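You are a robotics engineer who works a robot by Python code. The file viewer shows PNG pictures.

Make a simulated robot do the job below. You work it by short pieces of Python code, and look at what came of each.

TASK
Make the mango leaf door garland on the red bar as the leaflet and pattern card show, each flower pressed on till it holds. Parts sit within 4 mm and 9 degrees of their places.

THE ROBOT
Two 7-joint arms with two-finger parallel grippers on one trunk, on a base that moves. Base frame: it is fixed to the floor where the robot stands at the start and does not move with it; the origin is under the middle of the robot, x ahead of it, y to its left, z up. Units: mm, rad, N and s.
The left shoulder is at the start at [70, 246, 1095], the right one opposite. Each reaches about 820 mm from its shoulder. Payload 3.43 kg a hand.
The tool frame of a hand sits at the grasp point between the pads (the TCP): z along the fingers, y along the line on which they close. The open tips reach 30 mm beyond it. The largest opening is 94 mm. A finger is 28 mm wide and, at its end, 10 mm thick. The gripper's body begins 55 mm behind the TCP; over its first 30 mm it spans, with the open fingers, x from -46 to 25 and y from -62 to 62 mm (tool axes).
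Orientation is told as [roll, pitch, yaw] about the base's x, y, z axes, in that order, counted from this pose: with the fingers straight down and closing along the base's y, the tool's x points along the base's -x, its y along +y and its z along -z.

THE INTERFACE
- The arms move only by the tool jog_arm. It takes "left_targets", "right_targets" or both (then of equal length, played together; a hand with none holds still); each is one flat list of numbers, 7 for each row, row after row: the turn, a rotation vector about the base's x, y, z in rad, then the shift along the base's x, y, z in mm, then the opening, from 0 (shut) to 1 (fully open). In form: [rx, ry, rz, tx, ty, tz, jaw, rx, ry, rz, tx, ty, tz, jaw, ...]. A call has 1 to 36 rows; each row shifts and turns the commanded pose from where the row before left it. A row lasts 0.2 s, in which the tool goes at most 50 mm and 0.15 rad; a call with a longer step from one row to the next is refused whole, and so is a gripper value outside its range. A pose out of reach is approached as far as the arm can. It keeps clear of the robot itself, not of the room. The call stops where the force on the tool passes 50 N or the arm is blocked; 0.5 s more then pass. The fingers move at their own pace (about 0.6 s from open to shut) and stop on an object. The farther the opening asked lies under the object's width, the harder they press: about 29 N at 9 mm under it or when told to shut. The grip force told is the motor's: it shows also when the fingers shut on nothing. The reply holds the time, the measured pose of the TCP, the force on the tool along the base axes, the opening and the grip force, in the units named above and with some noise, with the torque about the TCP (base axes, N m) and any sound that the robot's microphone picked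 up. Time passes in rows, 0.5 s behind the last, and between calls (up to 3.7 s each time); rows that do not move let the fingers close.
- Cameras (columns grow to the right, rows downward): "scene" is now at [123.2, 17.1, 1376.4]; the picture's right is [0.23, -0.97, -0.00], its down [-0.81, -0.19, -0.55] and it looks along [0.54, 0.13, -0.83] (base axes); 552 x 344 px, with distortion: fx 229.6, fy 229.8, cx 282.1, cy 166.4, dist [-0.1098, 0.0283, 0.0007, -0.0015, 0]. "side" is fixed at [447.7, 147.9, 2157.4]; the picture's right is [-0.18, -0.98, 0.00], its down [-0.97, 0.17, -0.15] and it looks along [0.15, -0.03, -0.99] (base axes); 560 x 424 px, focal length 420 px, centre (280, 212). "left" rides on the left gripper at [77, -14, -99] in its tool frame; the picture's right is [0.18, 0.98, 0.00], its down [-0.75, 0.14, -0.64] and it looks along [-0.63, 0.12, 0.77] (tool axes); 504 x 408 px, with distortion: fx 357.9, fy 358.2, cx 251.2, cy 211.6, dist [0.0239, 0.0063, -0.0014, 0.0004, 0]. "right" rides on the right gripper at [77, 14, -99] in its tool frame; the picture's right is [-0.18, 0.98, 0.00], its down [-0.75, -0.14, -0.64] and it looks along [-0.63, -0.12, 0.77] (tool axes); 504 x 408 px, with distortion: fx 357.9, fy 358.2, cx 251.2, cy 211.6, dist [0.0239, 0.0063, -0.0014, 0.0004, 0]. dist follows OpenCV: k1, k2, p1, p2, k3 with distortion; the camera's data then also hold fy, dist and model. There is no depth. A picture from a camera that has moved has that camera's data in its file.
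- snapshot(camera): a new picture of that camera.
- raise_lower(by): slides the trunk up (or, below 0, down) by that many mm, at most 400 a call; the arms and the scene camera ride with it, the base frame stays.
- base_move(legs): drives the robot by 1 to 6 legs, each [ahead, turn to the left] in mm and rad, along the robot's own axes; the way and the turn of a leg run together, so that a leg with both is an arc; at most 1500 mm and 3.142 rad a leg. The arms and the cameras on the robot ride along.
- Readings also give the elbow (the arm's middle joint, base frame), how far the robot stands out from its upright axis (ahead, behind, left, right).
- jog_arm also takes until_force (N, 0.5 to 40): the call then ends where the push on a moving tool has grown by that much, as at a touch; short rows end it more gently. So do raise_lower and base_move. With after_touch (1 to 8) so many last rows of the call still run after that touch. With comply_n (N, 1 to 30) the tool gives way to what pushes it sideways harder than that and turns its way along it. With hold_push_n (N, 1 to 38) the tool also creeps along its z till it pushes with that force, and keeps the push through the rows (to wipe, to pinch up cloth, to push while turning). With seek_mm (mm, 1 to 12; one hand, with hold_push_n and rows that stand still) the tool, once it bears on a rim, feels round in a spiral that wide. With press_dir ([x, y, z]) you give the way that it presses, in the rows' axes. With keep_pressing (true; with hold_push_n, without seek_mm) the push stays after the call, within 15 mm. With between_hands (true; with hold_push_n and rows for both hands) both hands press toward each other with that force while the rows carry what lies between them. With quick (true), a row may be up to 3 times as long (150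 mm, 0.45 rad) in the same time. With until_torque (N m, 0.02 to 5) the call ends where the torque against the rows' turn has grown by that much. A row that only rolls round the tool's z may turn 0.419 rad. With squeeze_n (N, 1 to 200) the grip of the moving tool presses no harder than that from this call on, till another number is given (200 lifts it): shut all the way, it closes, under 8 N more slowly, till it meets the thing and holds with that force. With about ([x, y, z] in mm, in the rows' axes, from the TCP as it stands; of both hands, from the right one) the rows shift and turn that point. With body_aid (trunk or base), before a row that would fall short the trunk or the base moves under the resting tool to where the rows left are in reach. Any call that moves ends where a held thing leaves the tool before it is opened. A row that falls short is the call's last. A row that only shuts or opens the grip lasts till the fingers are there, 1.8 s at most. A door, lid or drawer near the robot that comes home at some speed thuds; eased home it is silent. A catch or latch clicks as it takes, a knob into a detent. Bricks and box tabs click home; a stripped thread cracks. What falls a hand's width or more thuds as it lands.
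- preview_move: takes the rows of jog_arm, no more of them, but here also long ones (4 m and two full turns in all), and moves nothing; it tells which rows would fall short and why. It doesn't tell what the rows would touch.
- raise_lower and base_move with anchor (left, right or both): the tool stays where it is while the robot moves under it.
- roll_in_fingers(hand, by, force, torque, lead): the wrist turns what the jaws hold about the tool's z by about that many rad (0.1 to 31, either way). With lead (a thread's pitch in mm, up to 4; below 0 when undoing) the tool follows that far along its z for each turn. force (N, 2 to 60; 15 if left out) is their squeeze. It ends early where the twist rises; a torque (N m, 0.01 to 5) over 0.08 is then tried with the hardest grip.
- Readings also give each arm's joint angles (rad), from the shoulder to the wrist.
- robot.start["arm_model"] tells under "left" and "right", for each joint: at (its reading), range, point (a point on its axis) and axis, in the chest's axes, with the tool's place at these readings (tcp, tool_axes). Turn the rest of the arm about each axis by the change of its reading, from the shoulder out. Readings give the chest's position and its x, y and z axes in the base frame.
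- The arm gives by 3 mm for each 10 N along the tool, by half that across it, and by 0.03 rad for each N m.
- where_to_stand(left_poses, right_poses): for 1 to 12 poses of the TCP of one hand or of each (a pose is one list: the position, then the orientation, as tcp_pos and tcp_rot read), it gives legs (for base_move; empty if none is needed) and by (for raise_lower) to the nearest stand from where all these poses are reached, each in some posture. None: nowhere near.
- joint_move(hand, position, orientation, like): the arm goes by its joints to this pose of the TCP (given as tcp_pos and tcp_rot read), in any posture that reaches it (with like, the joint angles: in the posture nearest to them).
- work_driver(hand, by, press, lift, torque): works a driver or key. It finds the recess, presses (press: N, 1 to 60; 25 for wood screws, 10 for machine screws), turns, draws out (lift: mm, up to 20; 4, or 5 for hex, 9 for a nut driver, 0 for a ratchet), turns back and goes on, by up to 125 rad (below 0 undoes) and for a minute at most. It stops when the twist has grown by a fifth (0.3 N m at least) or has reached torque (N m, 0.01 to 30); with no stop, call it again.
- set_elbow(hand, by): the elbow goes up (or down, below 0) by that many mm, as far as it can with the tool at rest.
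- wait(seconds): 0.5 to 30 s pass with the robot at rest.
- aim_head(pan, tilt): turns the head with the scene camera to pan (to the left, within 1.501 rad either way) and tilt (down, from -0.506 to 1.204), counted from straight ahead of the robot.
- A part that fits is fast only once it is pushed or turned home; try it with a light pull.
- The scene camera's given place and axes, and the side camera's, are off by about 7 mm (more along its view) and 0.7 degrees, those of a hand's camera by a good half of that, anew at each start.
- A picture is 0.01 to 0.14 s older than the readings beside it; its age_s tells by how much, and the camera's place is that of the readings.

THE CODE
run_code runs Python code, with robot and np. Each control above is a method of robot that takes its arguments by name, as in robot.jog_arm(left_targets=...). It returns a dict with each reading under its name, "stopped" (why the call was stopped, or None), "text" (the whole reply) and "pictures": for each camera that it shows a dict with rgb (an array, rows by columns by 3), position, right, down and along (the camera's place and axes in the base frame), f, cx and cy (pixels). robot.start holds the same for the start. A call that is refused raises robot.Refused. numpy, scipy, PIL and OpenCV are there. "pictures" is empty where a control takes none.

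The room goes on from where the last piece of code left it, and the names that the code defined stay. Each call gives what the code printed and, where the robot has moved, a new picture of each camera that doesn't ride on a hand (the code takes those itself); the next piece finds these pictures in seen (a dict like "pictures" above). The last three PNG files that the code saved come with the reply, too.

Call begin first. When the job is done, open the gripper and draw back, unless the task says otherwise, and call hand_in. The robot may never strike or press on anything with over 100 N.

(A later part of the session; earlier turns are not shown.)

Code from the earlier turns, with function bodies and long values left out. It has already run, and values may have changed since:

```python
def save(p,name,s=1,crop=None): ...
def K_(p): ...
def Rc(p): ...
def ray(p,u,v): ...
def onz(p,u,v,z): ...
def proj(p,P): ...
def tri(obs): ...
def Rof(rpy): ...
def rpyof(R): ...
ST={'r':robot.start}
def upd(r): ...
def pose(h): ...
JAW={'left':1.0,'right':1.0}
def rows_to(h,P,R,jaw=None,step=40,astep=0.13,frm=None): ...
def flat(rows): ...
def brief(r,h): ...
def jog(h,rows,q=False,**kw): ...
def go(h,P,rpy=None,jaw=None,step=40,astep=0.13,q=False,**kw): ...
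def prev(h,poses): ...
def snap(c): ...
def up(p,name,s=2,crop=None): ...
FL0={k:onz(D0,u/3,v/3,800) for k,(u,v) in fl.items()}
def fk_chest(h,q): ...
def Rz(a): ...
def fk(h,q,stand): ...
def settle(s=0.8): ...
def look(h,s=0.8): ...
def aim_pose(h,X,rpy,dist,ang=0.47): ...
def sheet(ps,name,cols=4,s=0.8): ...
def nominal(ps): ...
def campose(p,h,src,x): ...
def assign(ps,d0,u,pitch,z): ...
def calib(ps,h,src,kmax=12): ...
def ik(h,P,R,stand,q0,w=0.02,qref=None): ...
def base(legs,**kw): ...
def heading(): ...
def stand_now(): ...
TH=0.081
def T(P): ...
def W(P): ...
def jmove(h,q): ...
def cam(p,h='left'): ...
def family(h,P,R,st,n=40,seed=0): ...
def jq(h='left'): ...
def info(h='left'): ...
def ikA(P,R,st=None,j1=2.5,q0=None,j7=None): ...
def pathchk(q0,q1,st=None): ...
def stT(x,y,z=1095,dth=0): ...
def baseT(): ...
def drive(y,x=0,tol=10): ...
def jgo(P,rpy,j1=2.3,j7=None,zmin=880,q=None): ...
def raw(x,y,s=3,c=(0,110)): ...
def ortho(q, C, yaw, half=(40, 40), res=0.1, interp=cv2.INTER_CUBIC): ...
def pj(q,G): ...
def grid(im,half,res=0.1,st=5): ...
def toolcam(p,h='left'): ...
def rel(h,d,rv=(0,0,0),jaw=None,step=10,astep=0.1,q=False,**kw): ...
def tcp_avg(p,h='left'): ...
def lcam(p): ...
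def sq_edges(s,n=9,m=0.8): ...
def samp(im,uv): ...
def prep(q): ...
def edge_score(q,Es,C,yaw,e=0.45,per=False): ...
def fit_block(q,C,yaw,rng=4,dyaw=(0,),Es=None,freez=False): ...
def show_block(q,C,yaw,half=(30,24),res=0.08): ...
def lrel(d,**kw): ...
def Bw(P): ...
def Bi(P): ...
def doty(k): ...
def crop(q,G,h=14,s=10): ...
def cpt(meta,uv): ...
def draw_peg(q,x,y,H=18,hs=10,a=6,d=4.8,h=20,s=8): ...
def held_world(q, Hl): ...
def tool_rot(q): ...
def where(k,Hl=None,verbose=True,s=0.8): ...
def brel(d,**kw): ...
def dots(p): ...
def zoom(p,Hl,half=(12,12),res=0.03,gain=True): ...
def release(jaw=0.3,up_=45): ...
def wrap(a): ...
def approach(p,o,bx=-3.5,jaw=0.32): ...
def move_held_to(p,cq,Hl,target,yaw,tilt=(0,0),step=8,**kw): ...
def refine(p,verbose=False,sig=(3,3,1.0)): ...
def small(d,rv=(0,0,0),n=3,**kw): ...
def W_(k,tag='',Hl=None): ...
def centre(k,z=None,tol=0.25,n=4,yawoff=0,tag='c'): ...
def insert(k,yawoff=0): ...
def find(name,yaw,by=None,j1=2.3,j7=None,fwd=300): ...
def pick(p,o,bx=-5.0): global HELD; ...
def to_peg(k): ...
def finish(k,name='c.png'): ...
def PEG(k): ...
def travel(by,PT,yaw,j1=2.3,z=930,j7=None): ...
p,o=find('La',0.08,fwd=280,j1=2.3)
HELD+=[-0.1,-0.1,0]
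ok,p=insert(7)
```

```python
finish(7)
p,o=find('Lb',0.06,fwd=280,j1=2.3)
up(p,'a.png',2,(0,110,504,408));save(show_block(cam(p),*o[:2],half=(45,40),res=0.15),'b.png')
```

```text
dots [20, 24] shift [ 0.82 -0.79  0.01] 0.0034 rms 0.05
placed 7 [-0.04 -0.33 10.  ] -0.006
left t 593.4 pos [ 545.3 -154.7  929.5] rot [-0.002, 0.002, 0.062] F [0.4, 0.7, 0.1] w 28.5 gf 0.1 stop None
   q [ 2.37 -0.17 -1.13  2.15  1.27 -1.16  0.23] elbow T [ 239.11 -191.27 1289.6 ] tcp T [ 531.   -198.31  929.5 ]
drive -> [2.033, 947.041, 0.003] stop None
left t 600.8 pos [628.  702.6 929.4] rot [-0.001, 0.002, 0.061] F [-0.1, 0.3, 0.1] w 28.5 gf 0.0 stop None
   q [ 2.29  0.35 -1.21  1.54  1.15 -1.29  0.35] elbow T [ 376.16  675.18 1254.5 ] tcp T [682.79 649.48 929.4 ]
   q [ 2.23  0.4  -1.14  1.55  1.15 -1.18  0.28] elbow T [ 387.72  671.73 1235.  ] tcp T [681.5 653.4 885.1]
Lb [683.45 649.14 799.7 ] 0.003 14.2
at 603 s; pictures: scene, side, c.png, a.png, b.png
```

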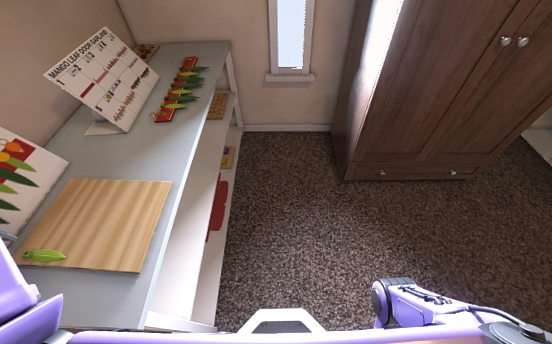

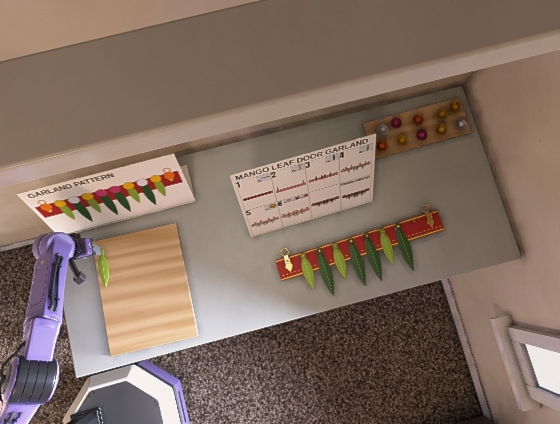

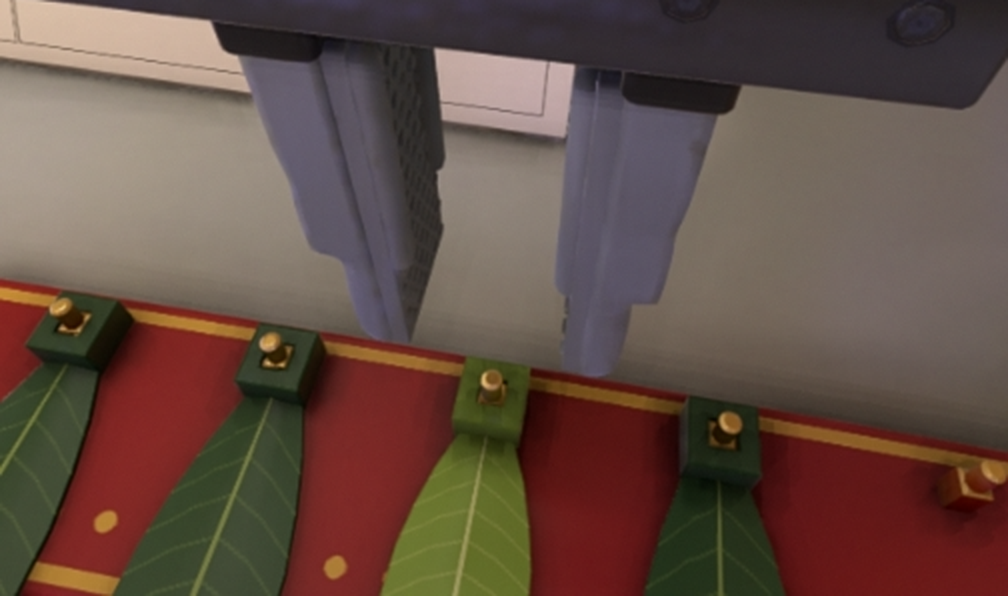

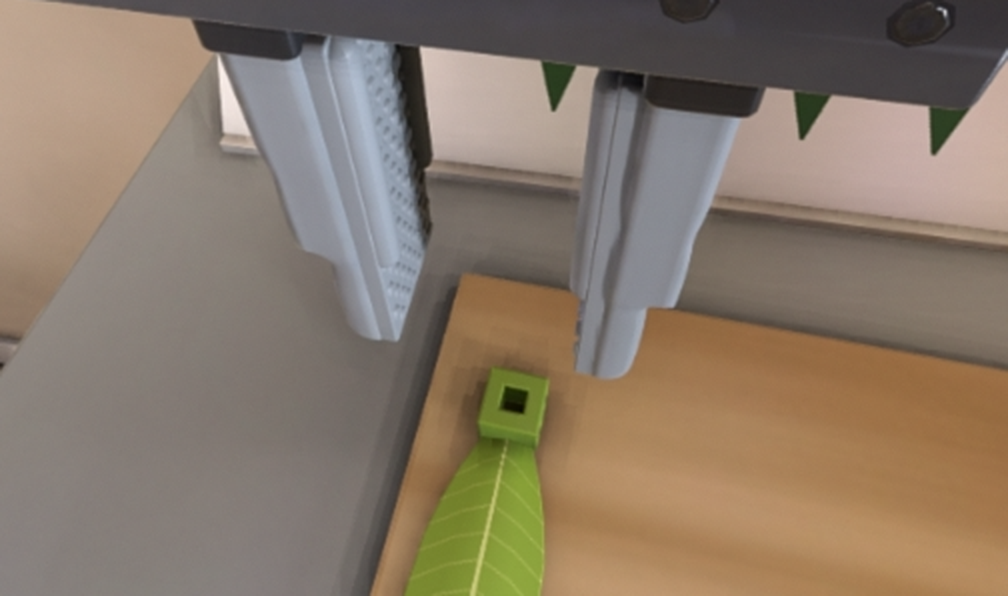

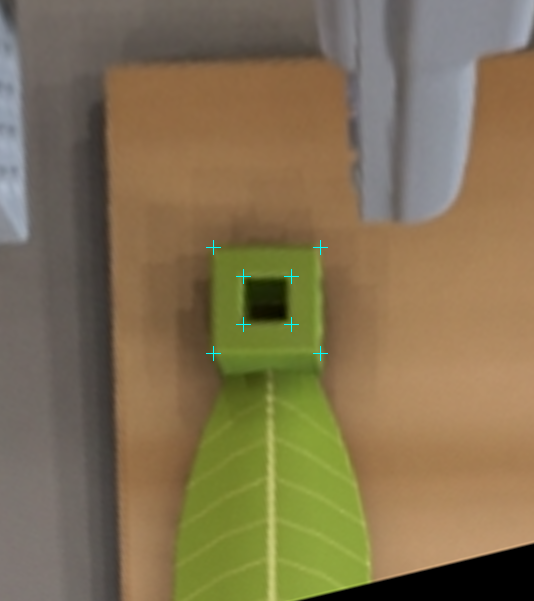

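```python
p4=pick(p,o,bx=-4.5);HELD+=[-0.1,-0.1,0]
p=to_peg(9);ok,p=insert(9);print(ok);save(zoom(p,HELD),'b.png',0.7);up(p,'c.png',2,(0,110,504,408))
```

```text
at 842: [683.04 648.93 799.7 ] 0.014 13.5
left t 608.4 pos [630.4 699.8 819.2] rot [0.0, -0.002, 0.012] F [-0.3, -0.3, 0.5] w 28.1 gf 0.0 stop stopped in row 7 (left hand): the force on the tool changed by as much as was asked; the commanded pose now lies on the row's line, as far along as the tool got
touch z 819.7416974303133 block (array([ -3.73,   1.83, -20.  ]), np.float64(-0.0053342346880858255), np.float64(12.896612736928887))
grip z 823.3200603484092 w 15.2 (array([ -3.87,   1.07, -23.  ]), np.float64(0.0056814229455717565), np.float64(12.957885011538915))
held (array([ -3.86,   1.04, -23.  ]), np.float64(0.021145663487195137), np.float64(14.646123753150935)) w 15.2
left t 618.0 pos [468.1 658.5 929.3] rot [0.005, -0.002, 0.115] F [-0.1, -0.2, -0.5] w 15.2 gf 18.2 stop None
   q [ 2.36 -0.15 -1.07  2.05  1.24 -1.18  0.43] elbow T [ 230.22  664.55 1285.8 ] tcp T [519.85 618.47 929.3 ]
drive -> [-6.354, -18.948, -0.022] stop None
   q [ 2.23  0.01 -0.98  2.    1.33 -0.99  0.28] elbow T [ 258.83 -335.14 1259.8 ] tcp T [ 520.31 -357.07  857.9 ]
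held now (array([ -3.92,   1.4 , -23.  ]), np.float64(0.00041830235916753887), np.float64(13.202029203488644)) w 15.2
   c off [ 0.63  1.58 40.12] rpy [-0.003, 0.003, -0.003] n 1 sh [0.61 0.25 0.02] F [0.0, 0.4, -0.4]
   c off [-0.15 -1.3  33.79] rpy [-0.003, 0.002, 0.001] n 2 sh [0.48 0.36 1.74] F [0.1, 0.0, -1.3]
   c off [-0.1   0.03 32.4 ] rpy [-0.003, 0.002, 0.001] n 2 sh [ 0.79 -0.53  1.81] F [1.0, -0.3, 0.1]
   stud off [-0.03 -0.2  21.89] rpy [-0.003, 0.003, 0.0] n 2 sh [-0.13 -0.56  1.22] F [0.1, 0.8, -0.8]
left t 636.6 pos [ 546.2 -316.8  826.8] rot [-0.003, 0.003, 0.115] F [0.6, 0.4, 0.4] w 15.2 gf 17.3 stop stopped in row 14 (left hand): the force on the tool changed by as much as was asked; the commanded pose now lies on the row's line, as far along as the tool got
   down off [-0.08  0.15  9.47] rpy [-0.003, 0.002, 0.0] n 2 sh [ 1.08  0.42 -0.33] F [-0.6, 0.0, 1.1]
True
at 637 s; pictures: scene, side, a.png, b.png, c.png
```

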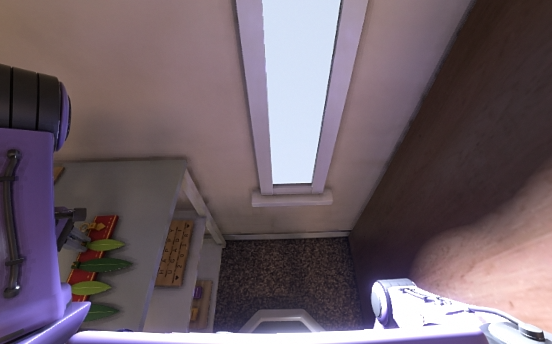

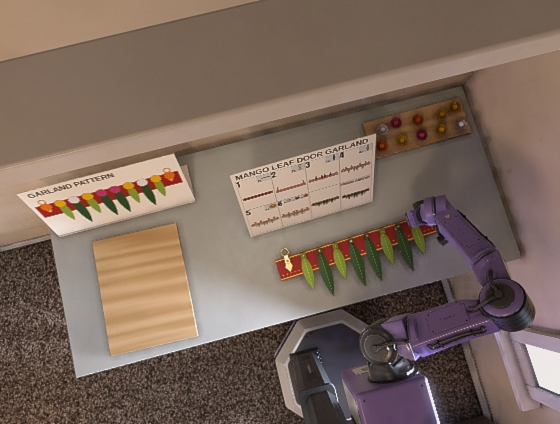

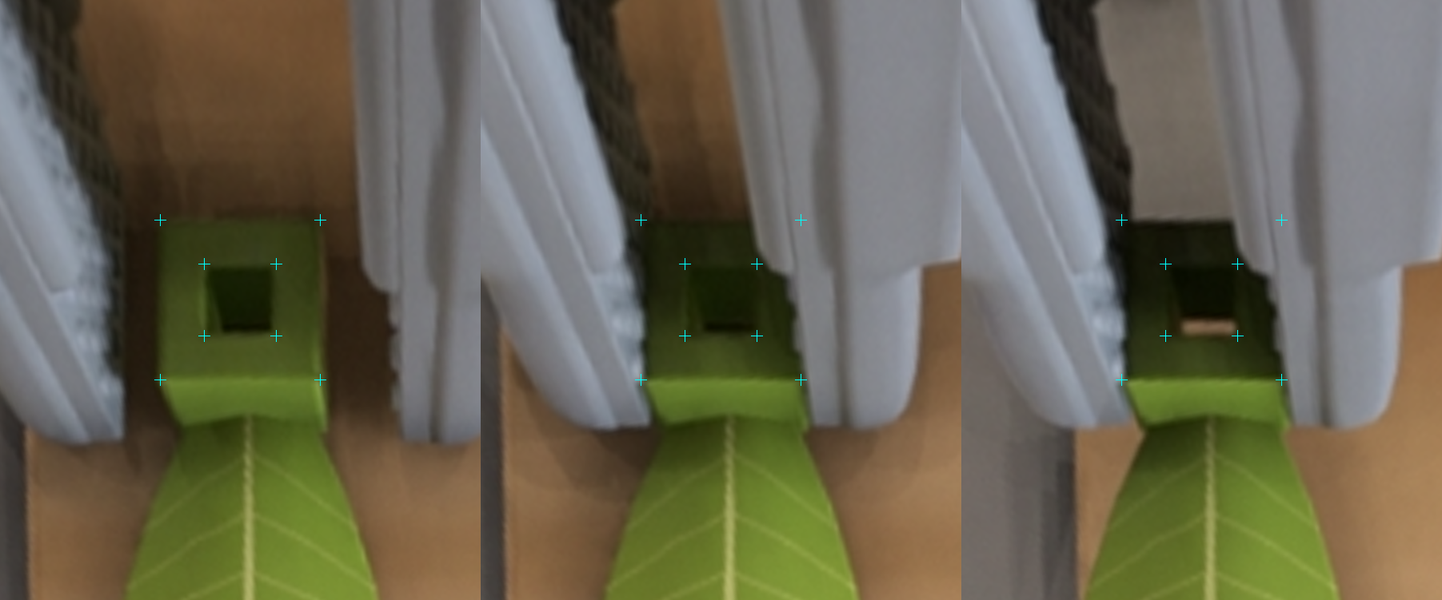

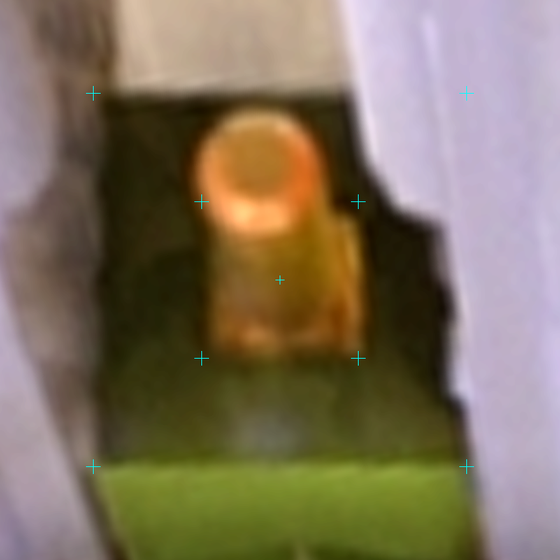

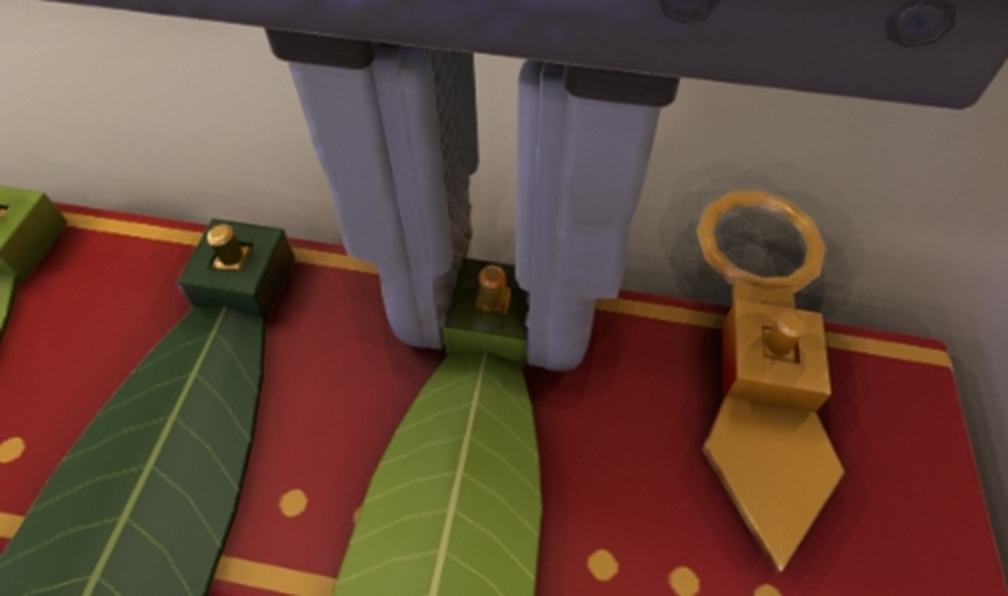

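```python
finish(9)
rel('left',[0,0,60],step=20,q=True)
drive(450,x=14,tol=3);drive(-100,x=32,tol=3);print(ST['r']['stands out'])
def RT(yaw,pitch,roll=0): return Rz(TH+yaw)@Rof([roll,pitch,0])   # yaw against the table's axes, pitch about the closing line
def armpts(q,st=None):
    st=st or stand_now();P,R,pts,_=fk('left',q,st);S=[]
    for a,b,r in[(pts[1],pts[3],70),(pts[3],pts[5],55),(pts[5],P-R[:,2]*85,48)]:
        for t in np.linspace(0,1,8): S.append((a+(b-a)*t,r))
    for x_ in(-46,25):
        for y_ in(-62,62):
            for z_ in(-55,-85): S.append((P+R@[x_,y_,z_],0))
    S.append((P+R@[80,-14,-105],28))
    for x_ in(-14,14):
        for y_ in(-1,1):
            S.append((P+R@[x_,y_*(JAW['left']*47+10),30],0));S.append((P+R@[x_,y_*(JAW['left']*47+22),-20],0))
    return np.array([T(s[0]) for s in S]),np.array([s[1] for s in S])
LEAF=dict(x0=612,y0=-248,y1=176)
def clear(q,st=None):
    X,r=armpts(q,st);u=np.array([0.5,0,0.866]);o=np.array([LEAF['x0'],0,783]);s=np.clip((X-o)@u,0,305);C=o+s[:,None]*u;C[:,1]=np.clip(X[:,1],LEAF['y0'],LEAF['y1'])
    return dict(wall=round(float((X[:,1]-r+675).min())),back=round(float((932-X[:,0]-r).min())),leaf=round(float((np.linalg.norm(X-C,axis=1)-r).min())),low=round(float((X[:,2]-r).min())))
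def clearpath(q0,q1,st=None):
    cs=[clear(q0+(q1-q0)*t,st) for t in np.linspace(0,1,12)];return {k:min(c[k] for c in cs) for k in cs[0]}
q_,e_=ikA(W([740,-450,930]),RT(0,-0.3),j1=2.5);print(q_,e_,clear(q_),clearpath(jq(),q_))
```

```text
dots [28, 32] shift [0.57 0.16 0.63] 0.0031 rms 0.05
placed 9 [-0.19 -0.57 10.  ] -0.02
drive -> [15.45, 459.757, -0.047] stop None
drive -> [19.457, 302.718, 0.029] stop stopped in leg 2: the robot was blocked (the scanner: something stands in the base's way); the commanded pose is now the measured one
[383.0, 277.0, 587.0, 321.0]
[ 1.68  0.46 -0.58  0.19  0.64 -1.27  1.37] 132.28760653831995 {'wall': 289, 'back': 234, 'leaf': 33, 'low': 892} {'wall': 289, 'back': 234, 'leaf': 0, 'low': 861}
at 653 s; pictures: scene, side, c.png
```

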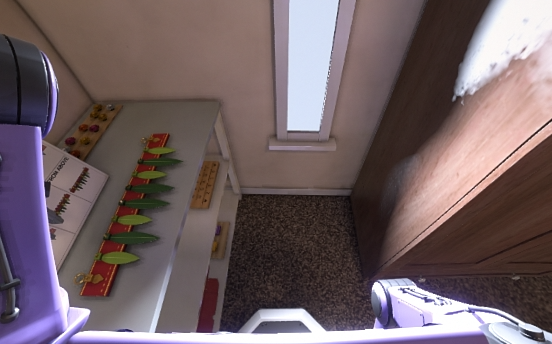

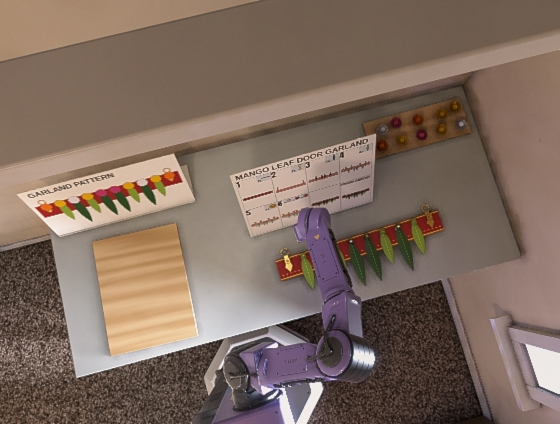

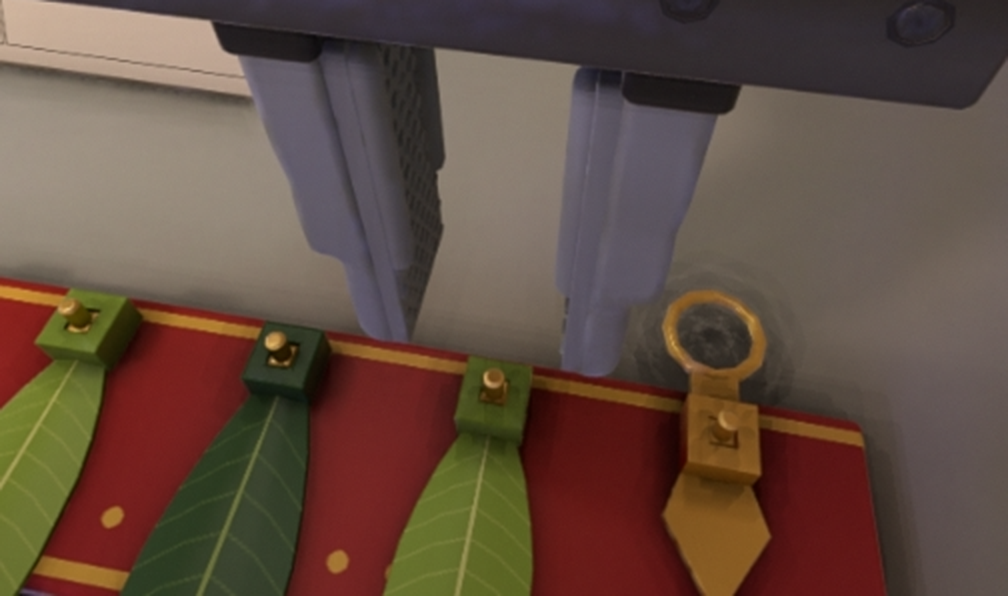

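```python
r=base([[0,-0.055],[350,0]]);settle();print(baseT())
def best_q(P,R,st,j1s=(1.7,2.0,2.3,2.6,2.85),j7=None):
    out=[]
    for j1 in j1s:
        q,e=ikA(P,R,st,j1=j1,j7=j7);out.append((q,e,clear(q,st),T(fk('left',q,st)[2][3])))
    return out
JAW['left']=0.6
for nm,by,yaw,pit in[('Y3',-150,0,-0.0),('Mfar',-150,0,-0.2),('Wfar',-100,0,-0.2),('Y2',-320,-0.6,-0.35),('Y2',-320,-1.2,-0.35),('Wnear',-320,-0.6,-0.3),('Y1',-300,-0.3,-0.3)]:
    P=FL0[nm].copy();P[2]=825
    for q,e,c,el in best_q(P,RT(yaw,pit),stT(5,by,1040),(2.0,2.4,2.8),j7=0): print(nm,by,yaw,pit,q,round(e,1),c,el)
JAW['left']=0.3
```

```text
base [11.7, -42.2, -1.507] stop None out [386.0, 276.0, 587.0, 321.0] t 655.1
(np.float64(11.002696364955906), np.float64(-46.14152872088859), np.float64(-0.020265330653187696))
Y3 -150 0 -0.0 [ 2.    0.78 -1.23  1.    1.36 -1.46  0.38] 0.0 {'wall': 210, 'back': 80, 'leaf': 98, 'low': 795} [ 474.55 -393.57 1108.66]
Y3 -150 0 -0.0 [ 2.4   0.91 -1.03  1.    0.68 -1.28  0.53] 0.0 {'wall': 210, 'back': 80, 'leaf': 90, 'low': 795} [ 494.83 -338.28 1146.79]
Y3 -150 0 -0.0 [ 2.8   1.06 -0.91  1.    0.08 -1.27  0.8 ] 0.0 {'wall': 210, 'back': 80, 'leaf': 72, 'low': 795} [ 515.22 -277.61 1148.34]
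Mfar -150 0 -0.2 [ 2.    0.92 -1.15  0.79  1.15 -1.25  0.39] 0.0 {'wall': 213, 'back': 38, 'leaf': 89, 'low': 793} [ 498.05 -364.86 1093.05]
Mfar -150 0 -0.2 [ 2.4   1.05 -0.91  0.79  0.4  -1.13  0.59] 0.0 {'wall': 213, 'back': 38, 'leaf': 75, 'low': 793} [ 514.68 -316.12 1118.03]
Mfar -150 0 -0.2 [ 2.8   1.21 -0.76  0.79 -0.24 -1.19  0.84] 0.0 {'wall': 213, 'back': 38, 'leaf': 59, 'low': 793} [ 529.52 -267.89 1110.76]
Wfar -100 0 -0.2 [ 2.    0.85 -1.19  0.9   1.22 -1.23  0.33] 0.0 {'wall': 264, 'back': 49, 'leaf': 44, 'low': 793} [ 487.76 -328.43 1100.56]
Wfar -100 0 -0.2 [ 2.4   0.98 -0.98  0.9   0.49 -1.08  0.53] 0.0 {'wall': 264, 'back': 49, 'leaf': 33, 'low': 793} [ 506.03 -276.5  1132.02]
Wfar -100 0 -0.2 [ 2.8   1.14 -0.86  0.9  -0.15 -1.11  0.8 ] 0.0 {'wall': 264, 'back': 49, 'leaf': 17, 'low': 793} [ 523.28 -222.3  1129.46]
Y2 -320 -0.6 -0.35 [ 2.    0.86 -1.14  0.88  1.37 -1.1  -0.39] 0.0 {'wall': -4, 'back': 13, 'leaf': 267, 'low': 792} [ 489.01 -547.29 1098.62]
Y2 -320 -0.6 -0.35 [ 2.4   1.01 -0.92  0.88  0.59 -0.91 -0.21] 0.0 {'wall': -4, 'back': 13, 'leaf': 248, 'low': 792} [ 508.71 -494.06 1127.22]
Y2 -320 -0.6 -0.35 [ 2.8   1.17 -0.79  0.88 -0.12 -0.91  0.1 ] 0.0 {'wall': -4, 'back': 13, 'leaf': 220, 'low': 792} [ 526.16 -440.78 1121.11]
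Y2 -320 -1.2 -0.35 [ 2.    1.05 -1.05  0.63  1.41 -1.35 -0.85] 0.0 {'wall': 16, 'back': 2, 'leaf': 234, 'low': 792} [ 515.52 -506.2  1077.04]
Y2 -320 -1.2 -0.35 [ 2.4   1.19 -0.77  0.63  0.64 -1.21 -0.74] 0.0 {'wall': 16, 'back': 2, 'leaf': 216, 'low': 792} [ 527.71 -465.38 1091.1 ]
Y2 -320 -1.2 -0.35 [ 2.8   1.34 -0.61  0.63 -0.01 -1.21 -0.54] 0.0 {'wall': 16, 'back': 2, 'leaf': 194, 'low': 792} [ 536.89 -429.68 1079.55]
Wnear -320 -0.6 -0.3 [ 2.    0.6  -1.24  1.28  1.57 -1.12 -0.55] 0.0 {'wall': -5, 'back': 76, 'leaf': 279, 'low': 792} [ 437.9  -596.8  1124.21]
Wnear -320 -0.6 -0.3 [ 2.4   0.74 -1.07  1.28  0.87 -0.82 -0.4 ] 0.0 {'wall': -5, 'back': 76, 'leaf': 274, 'low': 792} [ 465.76 -532.99 1175.14]
Wnear -320 -0.6 -0.3 [ 2.8   0.91 -0.97  1.28  0.08 -0.73  0.  ] 0.0 {'wall': -5, 'back': 76, 'leaf': 252, 'low': 792} [ 494.77 -458.76 1183.91]
Y1 -300 -0.3 -0.3 [ 2.    0.79 -1.22  1.02  1.36 -1.09 -0.13] 0.0 {'wall': 46, 'back': 37, 'leaf': 242, 'low': 792} [ 476.18 -541.89 1107.54]
Y1 -300 -0.3 -0.3 [ 2.4   0.91 -1.04  1.02  0.63 -0.89  0.06] 0.0 {'wall': 46, 'back': 37, 'leaf': 229, 'low': 792} [ 496.25 -486.66 1145.31]
Y1 -300 -0.3 -0.3 [ 2.8   1.06 -0.94  1.02 -0.07 -0.88  0.39] 0.0 {'wall': 46, 'back': 37, 'leaf': 206, 'low': 792} [ 515.66 -426.69 1147.75]
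at 656 s; pictures: scene, side
```

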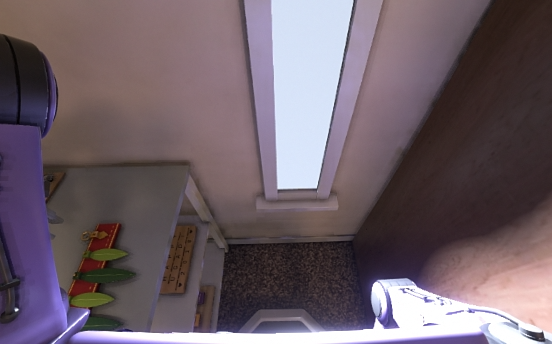

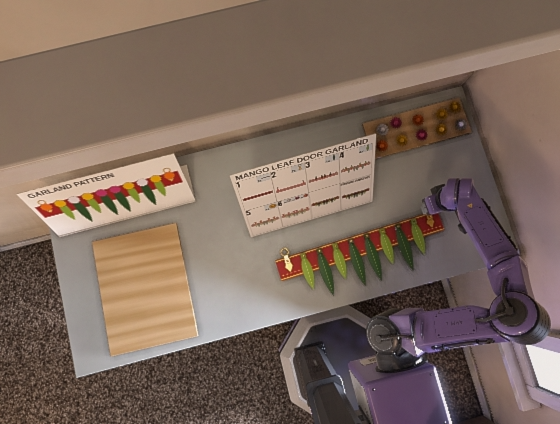

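```python
def jsafe(PT,R,j1=2.4,j7=0,margin=20,zlow=835):
    P=W(PT);q,e=ikA(P,R,j1=j1,j7=j7);c=clearpath(jq(),q)
    assert e<1 and min(c['wall'],c['back'],c['leaf'])>=margin and c['low']>zlow,(e,c,q)
    r=upd(robot.joint_move(hand='left',position=[float(v) for v in P],orientation=[float(v) for v in rpyof(R)],like=[float(v) for v in q]))
    print('jm',c,'stop',r['stopped'],'F',r['left_force']);info();return r
drive(-180,x=8,tol=6)
rel('left',[0,0,0],jaw=0.75)
FV=[]
for PT,R in[([740,-440,940],RT(0,-0.15)),([770,-540,930],RT(-0.3,-0.25)),([790,-420,900],RT(0,-0.1))]:
    jsafe(PT,R);FV.append(look('left'));up(FV[-1],f'l{len(FV)}.png',3,(0,110,504,408))
```

```text
drive -> [8.824, -180.506, -0.024] stop None
left t 658.7 pos [ 574.3 -474.7  932.5] rot [-0.002, 0.002, 0.113] F [0.4, 0.7, -0.9] w 70.9 gf 0.0 stop None
jm {'wall': 93, 'back': 155, 'leaf': 131, 'low': 902} stop None F [0.0, -0.6, -0.3]
   q [ 2.44  0.49 -1.26  1.51  0.91 -1.06  0.28] elbow T [ 409.02 -425.39 1271.5 ] tcp T [ 741.45 -441.04  940.  ]
jm {'wall': 67, 'back': 114, 'leaf': 132, 'low': 897} stop None F [-0.3, 0.0, -0.8]
   q [ 2.4   0.61 -1.01  1.23  0.66 -0.97  0.27] elbow T [ 436.18 -420.87 1246.4 ] tcp T [ 769.13 -541.21  929.8 ]
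jm {'wall': 66, 'back': 102, 'leaf': 113, 'low': 869} stop None F [0.1, -0.4, 0.2]
   q [ 2.44  0.76 -1.21  1.24  0.8  -1.11  0.35] elbow T [ 468.54 -391.69 1236.3 ] tcp T [ 789.77 -420.48  900.2 ]
at 665 s; pictures: scene, side, l1.png, l2.png, l3.png
```

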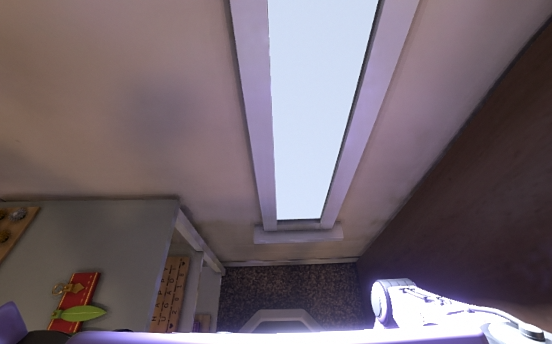

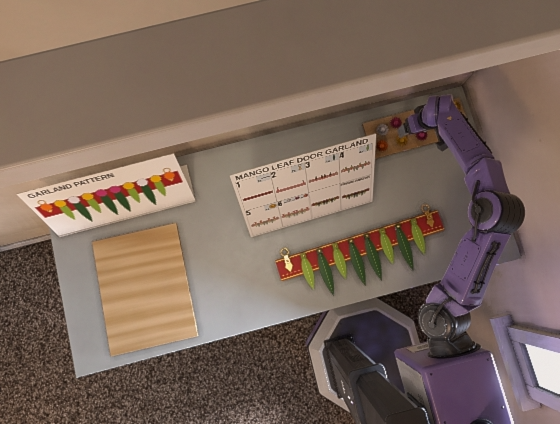

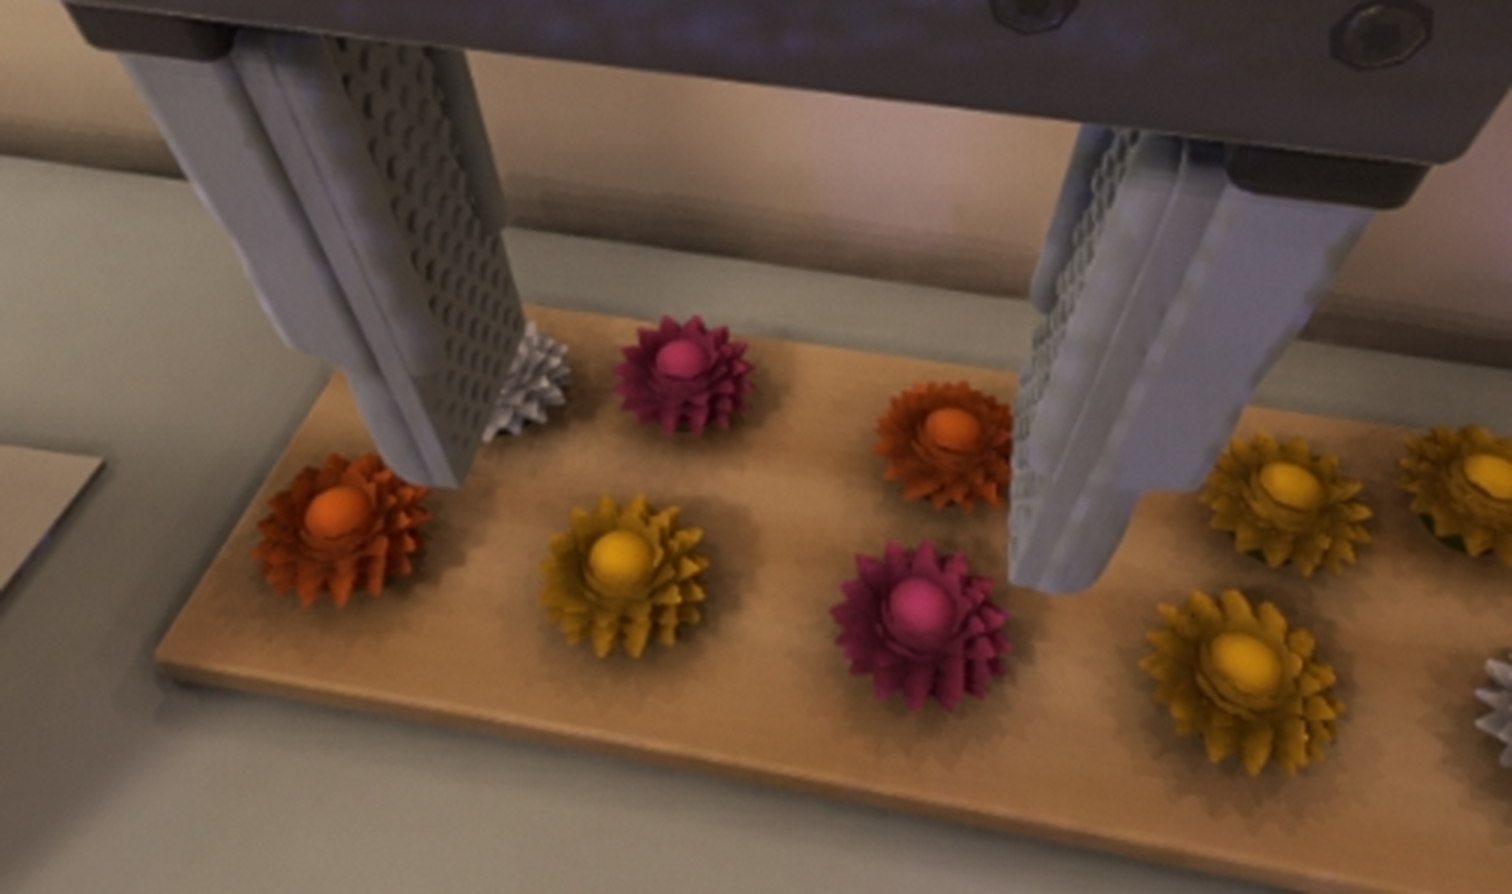

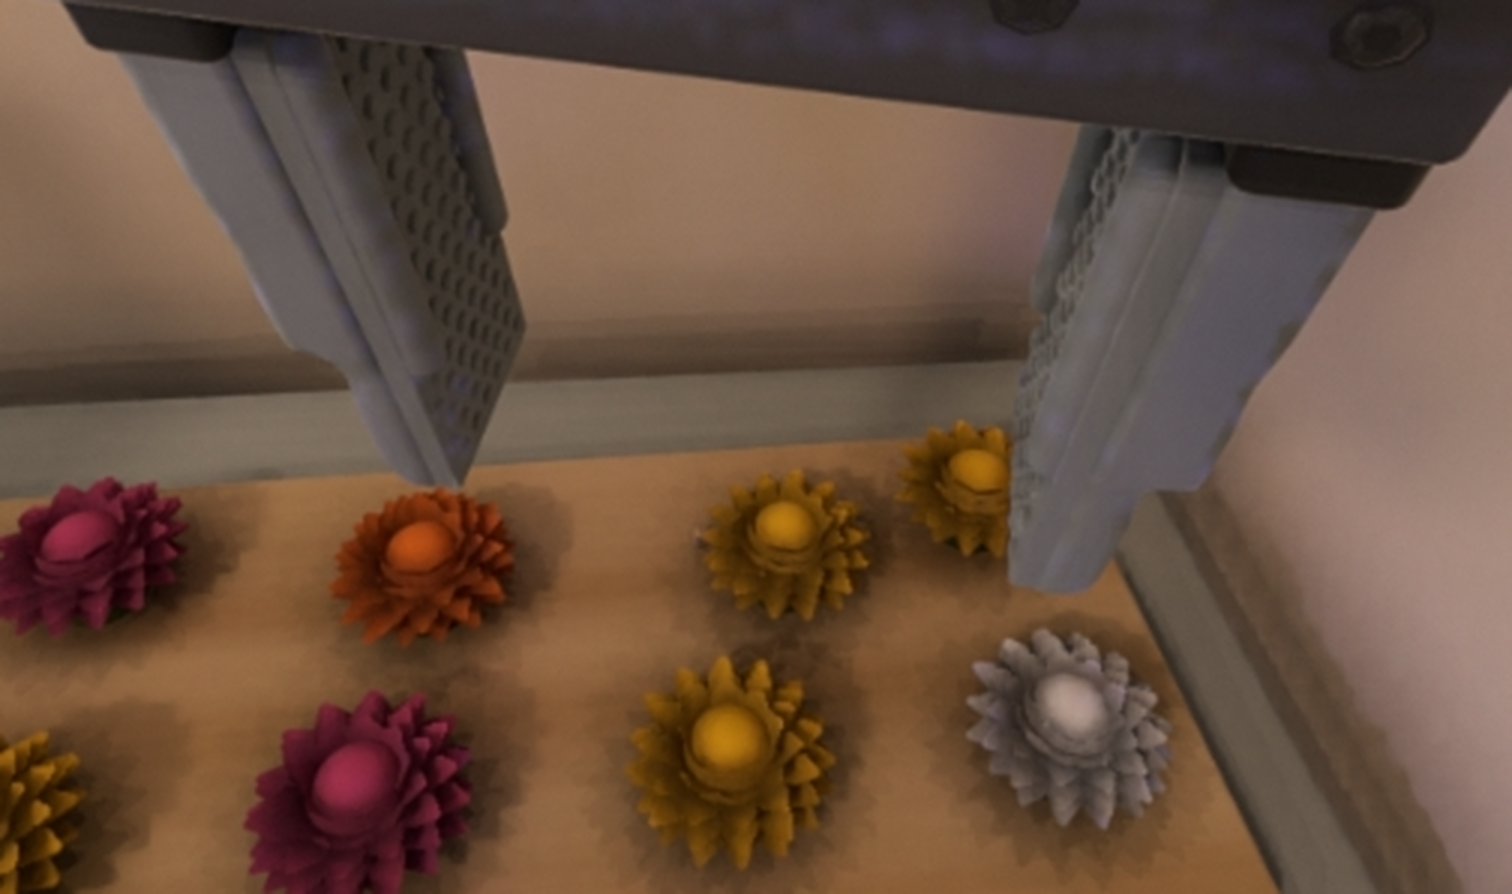

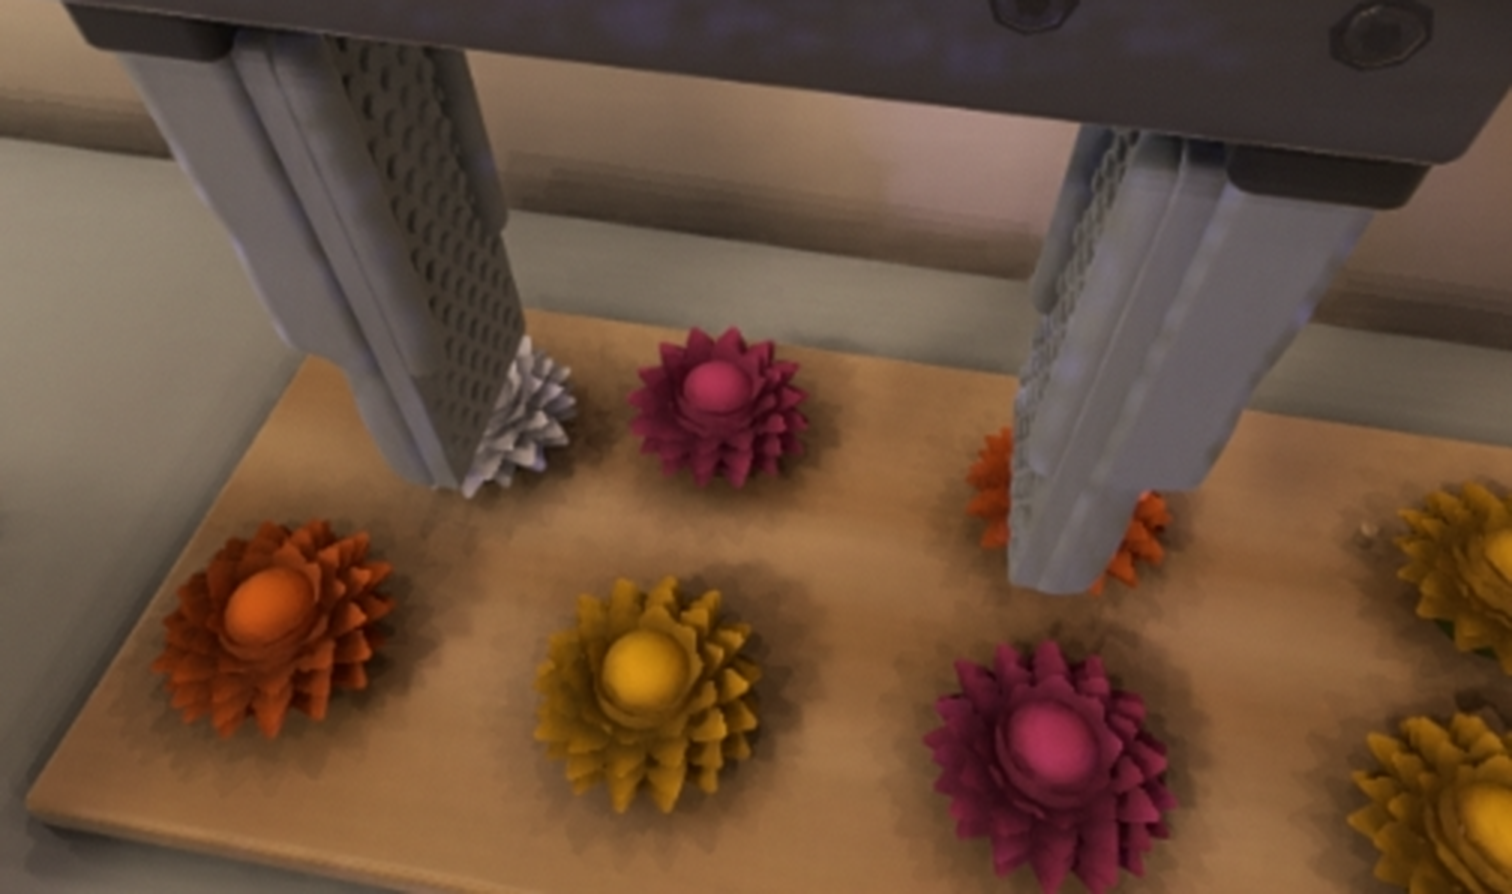

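```python
jsafe([730,-520,875],RT(0,-0.85),j1=2.3,zlow=825);FV.append(look('left'));up(FV[-1],'a.png',4,(60,130,440,408))
jsafe([740,-400,875],RT(0,-0.85),j1=2.2,zlow=825);FV.append(look('left'));up(FV[-1],'b.png',4,(60,130,440,408))
kn={'Y3':[(0,621,556),(2,646,668)],'Onear':[(0,337,511),(2,270,606)],'Mnear':[(0,920,605),(1,355,783),(2,1053,740)],'Mfar':[(0,681,358),(1,80,540),(2,716,385)],'Ofar':[(0,953,428),(1,420,545)],'Y4':[(0,1247,662),(1,729,738)],'Y1':[(0,1291,485),(1,786,524)]}
for k,v in kn.items():
    X_,e_=tri([(cam(FV[i]),*raw(a,b)) for i,a,b in v]);print(k,T(X_),e_)
print('pin',T(tri([(cam(FV[1]),*raw(699,541)),(cam(FV[2]),*raw(1366,532))])[0]))
q=cam(FV[1]);print('table back',[T(onz(q,*raw(*uv),782)) for uv in[(100,402),(900,366)]],'table right',[T(onz(q,*raw(*uv),782)) for uv in[(1190,540),(1400,850)]])
```

```text
jm {'wall': 88, 'back': 101, 'leaf': 113, 'low': 841} stop None F [0.3, 0.1, -0.2]
   q [ 2.29  0.36 -0.85  1.8   1.21  0.25 -0.49] elbow T [ 369.11 -469.7  1250.1 ] tcp T [ 730.44 -519.71  874.1 ]
jm {'wall': 92, 'back': 149, 'leaf': 90, 'low': 845} stop None F [-0.4, -0.5, 0.5]
   q [ 2.21  0.36 -1.1   2.02 -0.31  0.39  0.96] elbow T [ 375.32 -479.64 1238.2 ] tcp T [ 739.55 -400.15  875.4 ]
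Y3 [ 785.03 -404.71  813.87] [0.4, 0.4]
Onear [ 783.16 -337.83  816.19] [0.1, 0.1]
Mnear [ 787.26 -473.65  809.7 ] [0.9, 0.9, 0.0]
Mfar [ 852.54 -402.97  807.38] [0.9, 0.9, 0.3]
Ofar [ 839.57 -478.95  811.27] [0.4, 0.4]
Y4 [ 786.3  -543.25  812.58] [0.4, 0.4]
Y1 [ 837.17 -562.04  812.27] [0.4, 0.4]
pin [ 849.94 -543.12  793.46]
table back [array([ 925.14, -375.13,  782.  ]), array([ 921.94, -613.58,  782.  ])] table right [array([ 847.11, -675.92,  782.  ]), array([ 766.34, -682.9 ,  782.  ])]
at 671 s; pictures: scene, side, a.png, b.png
```

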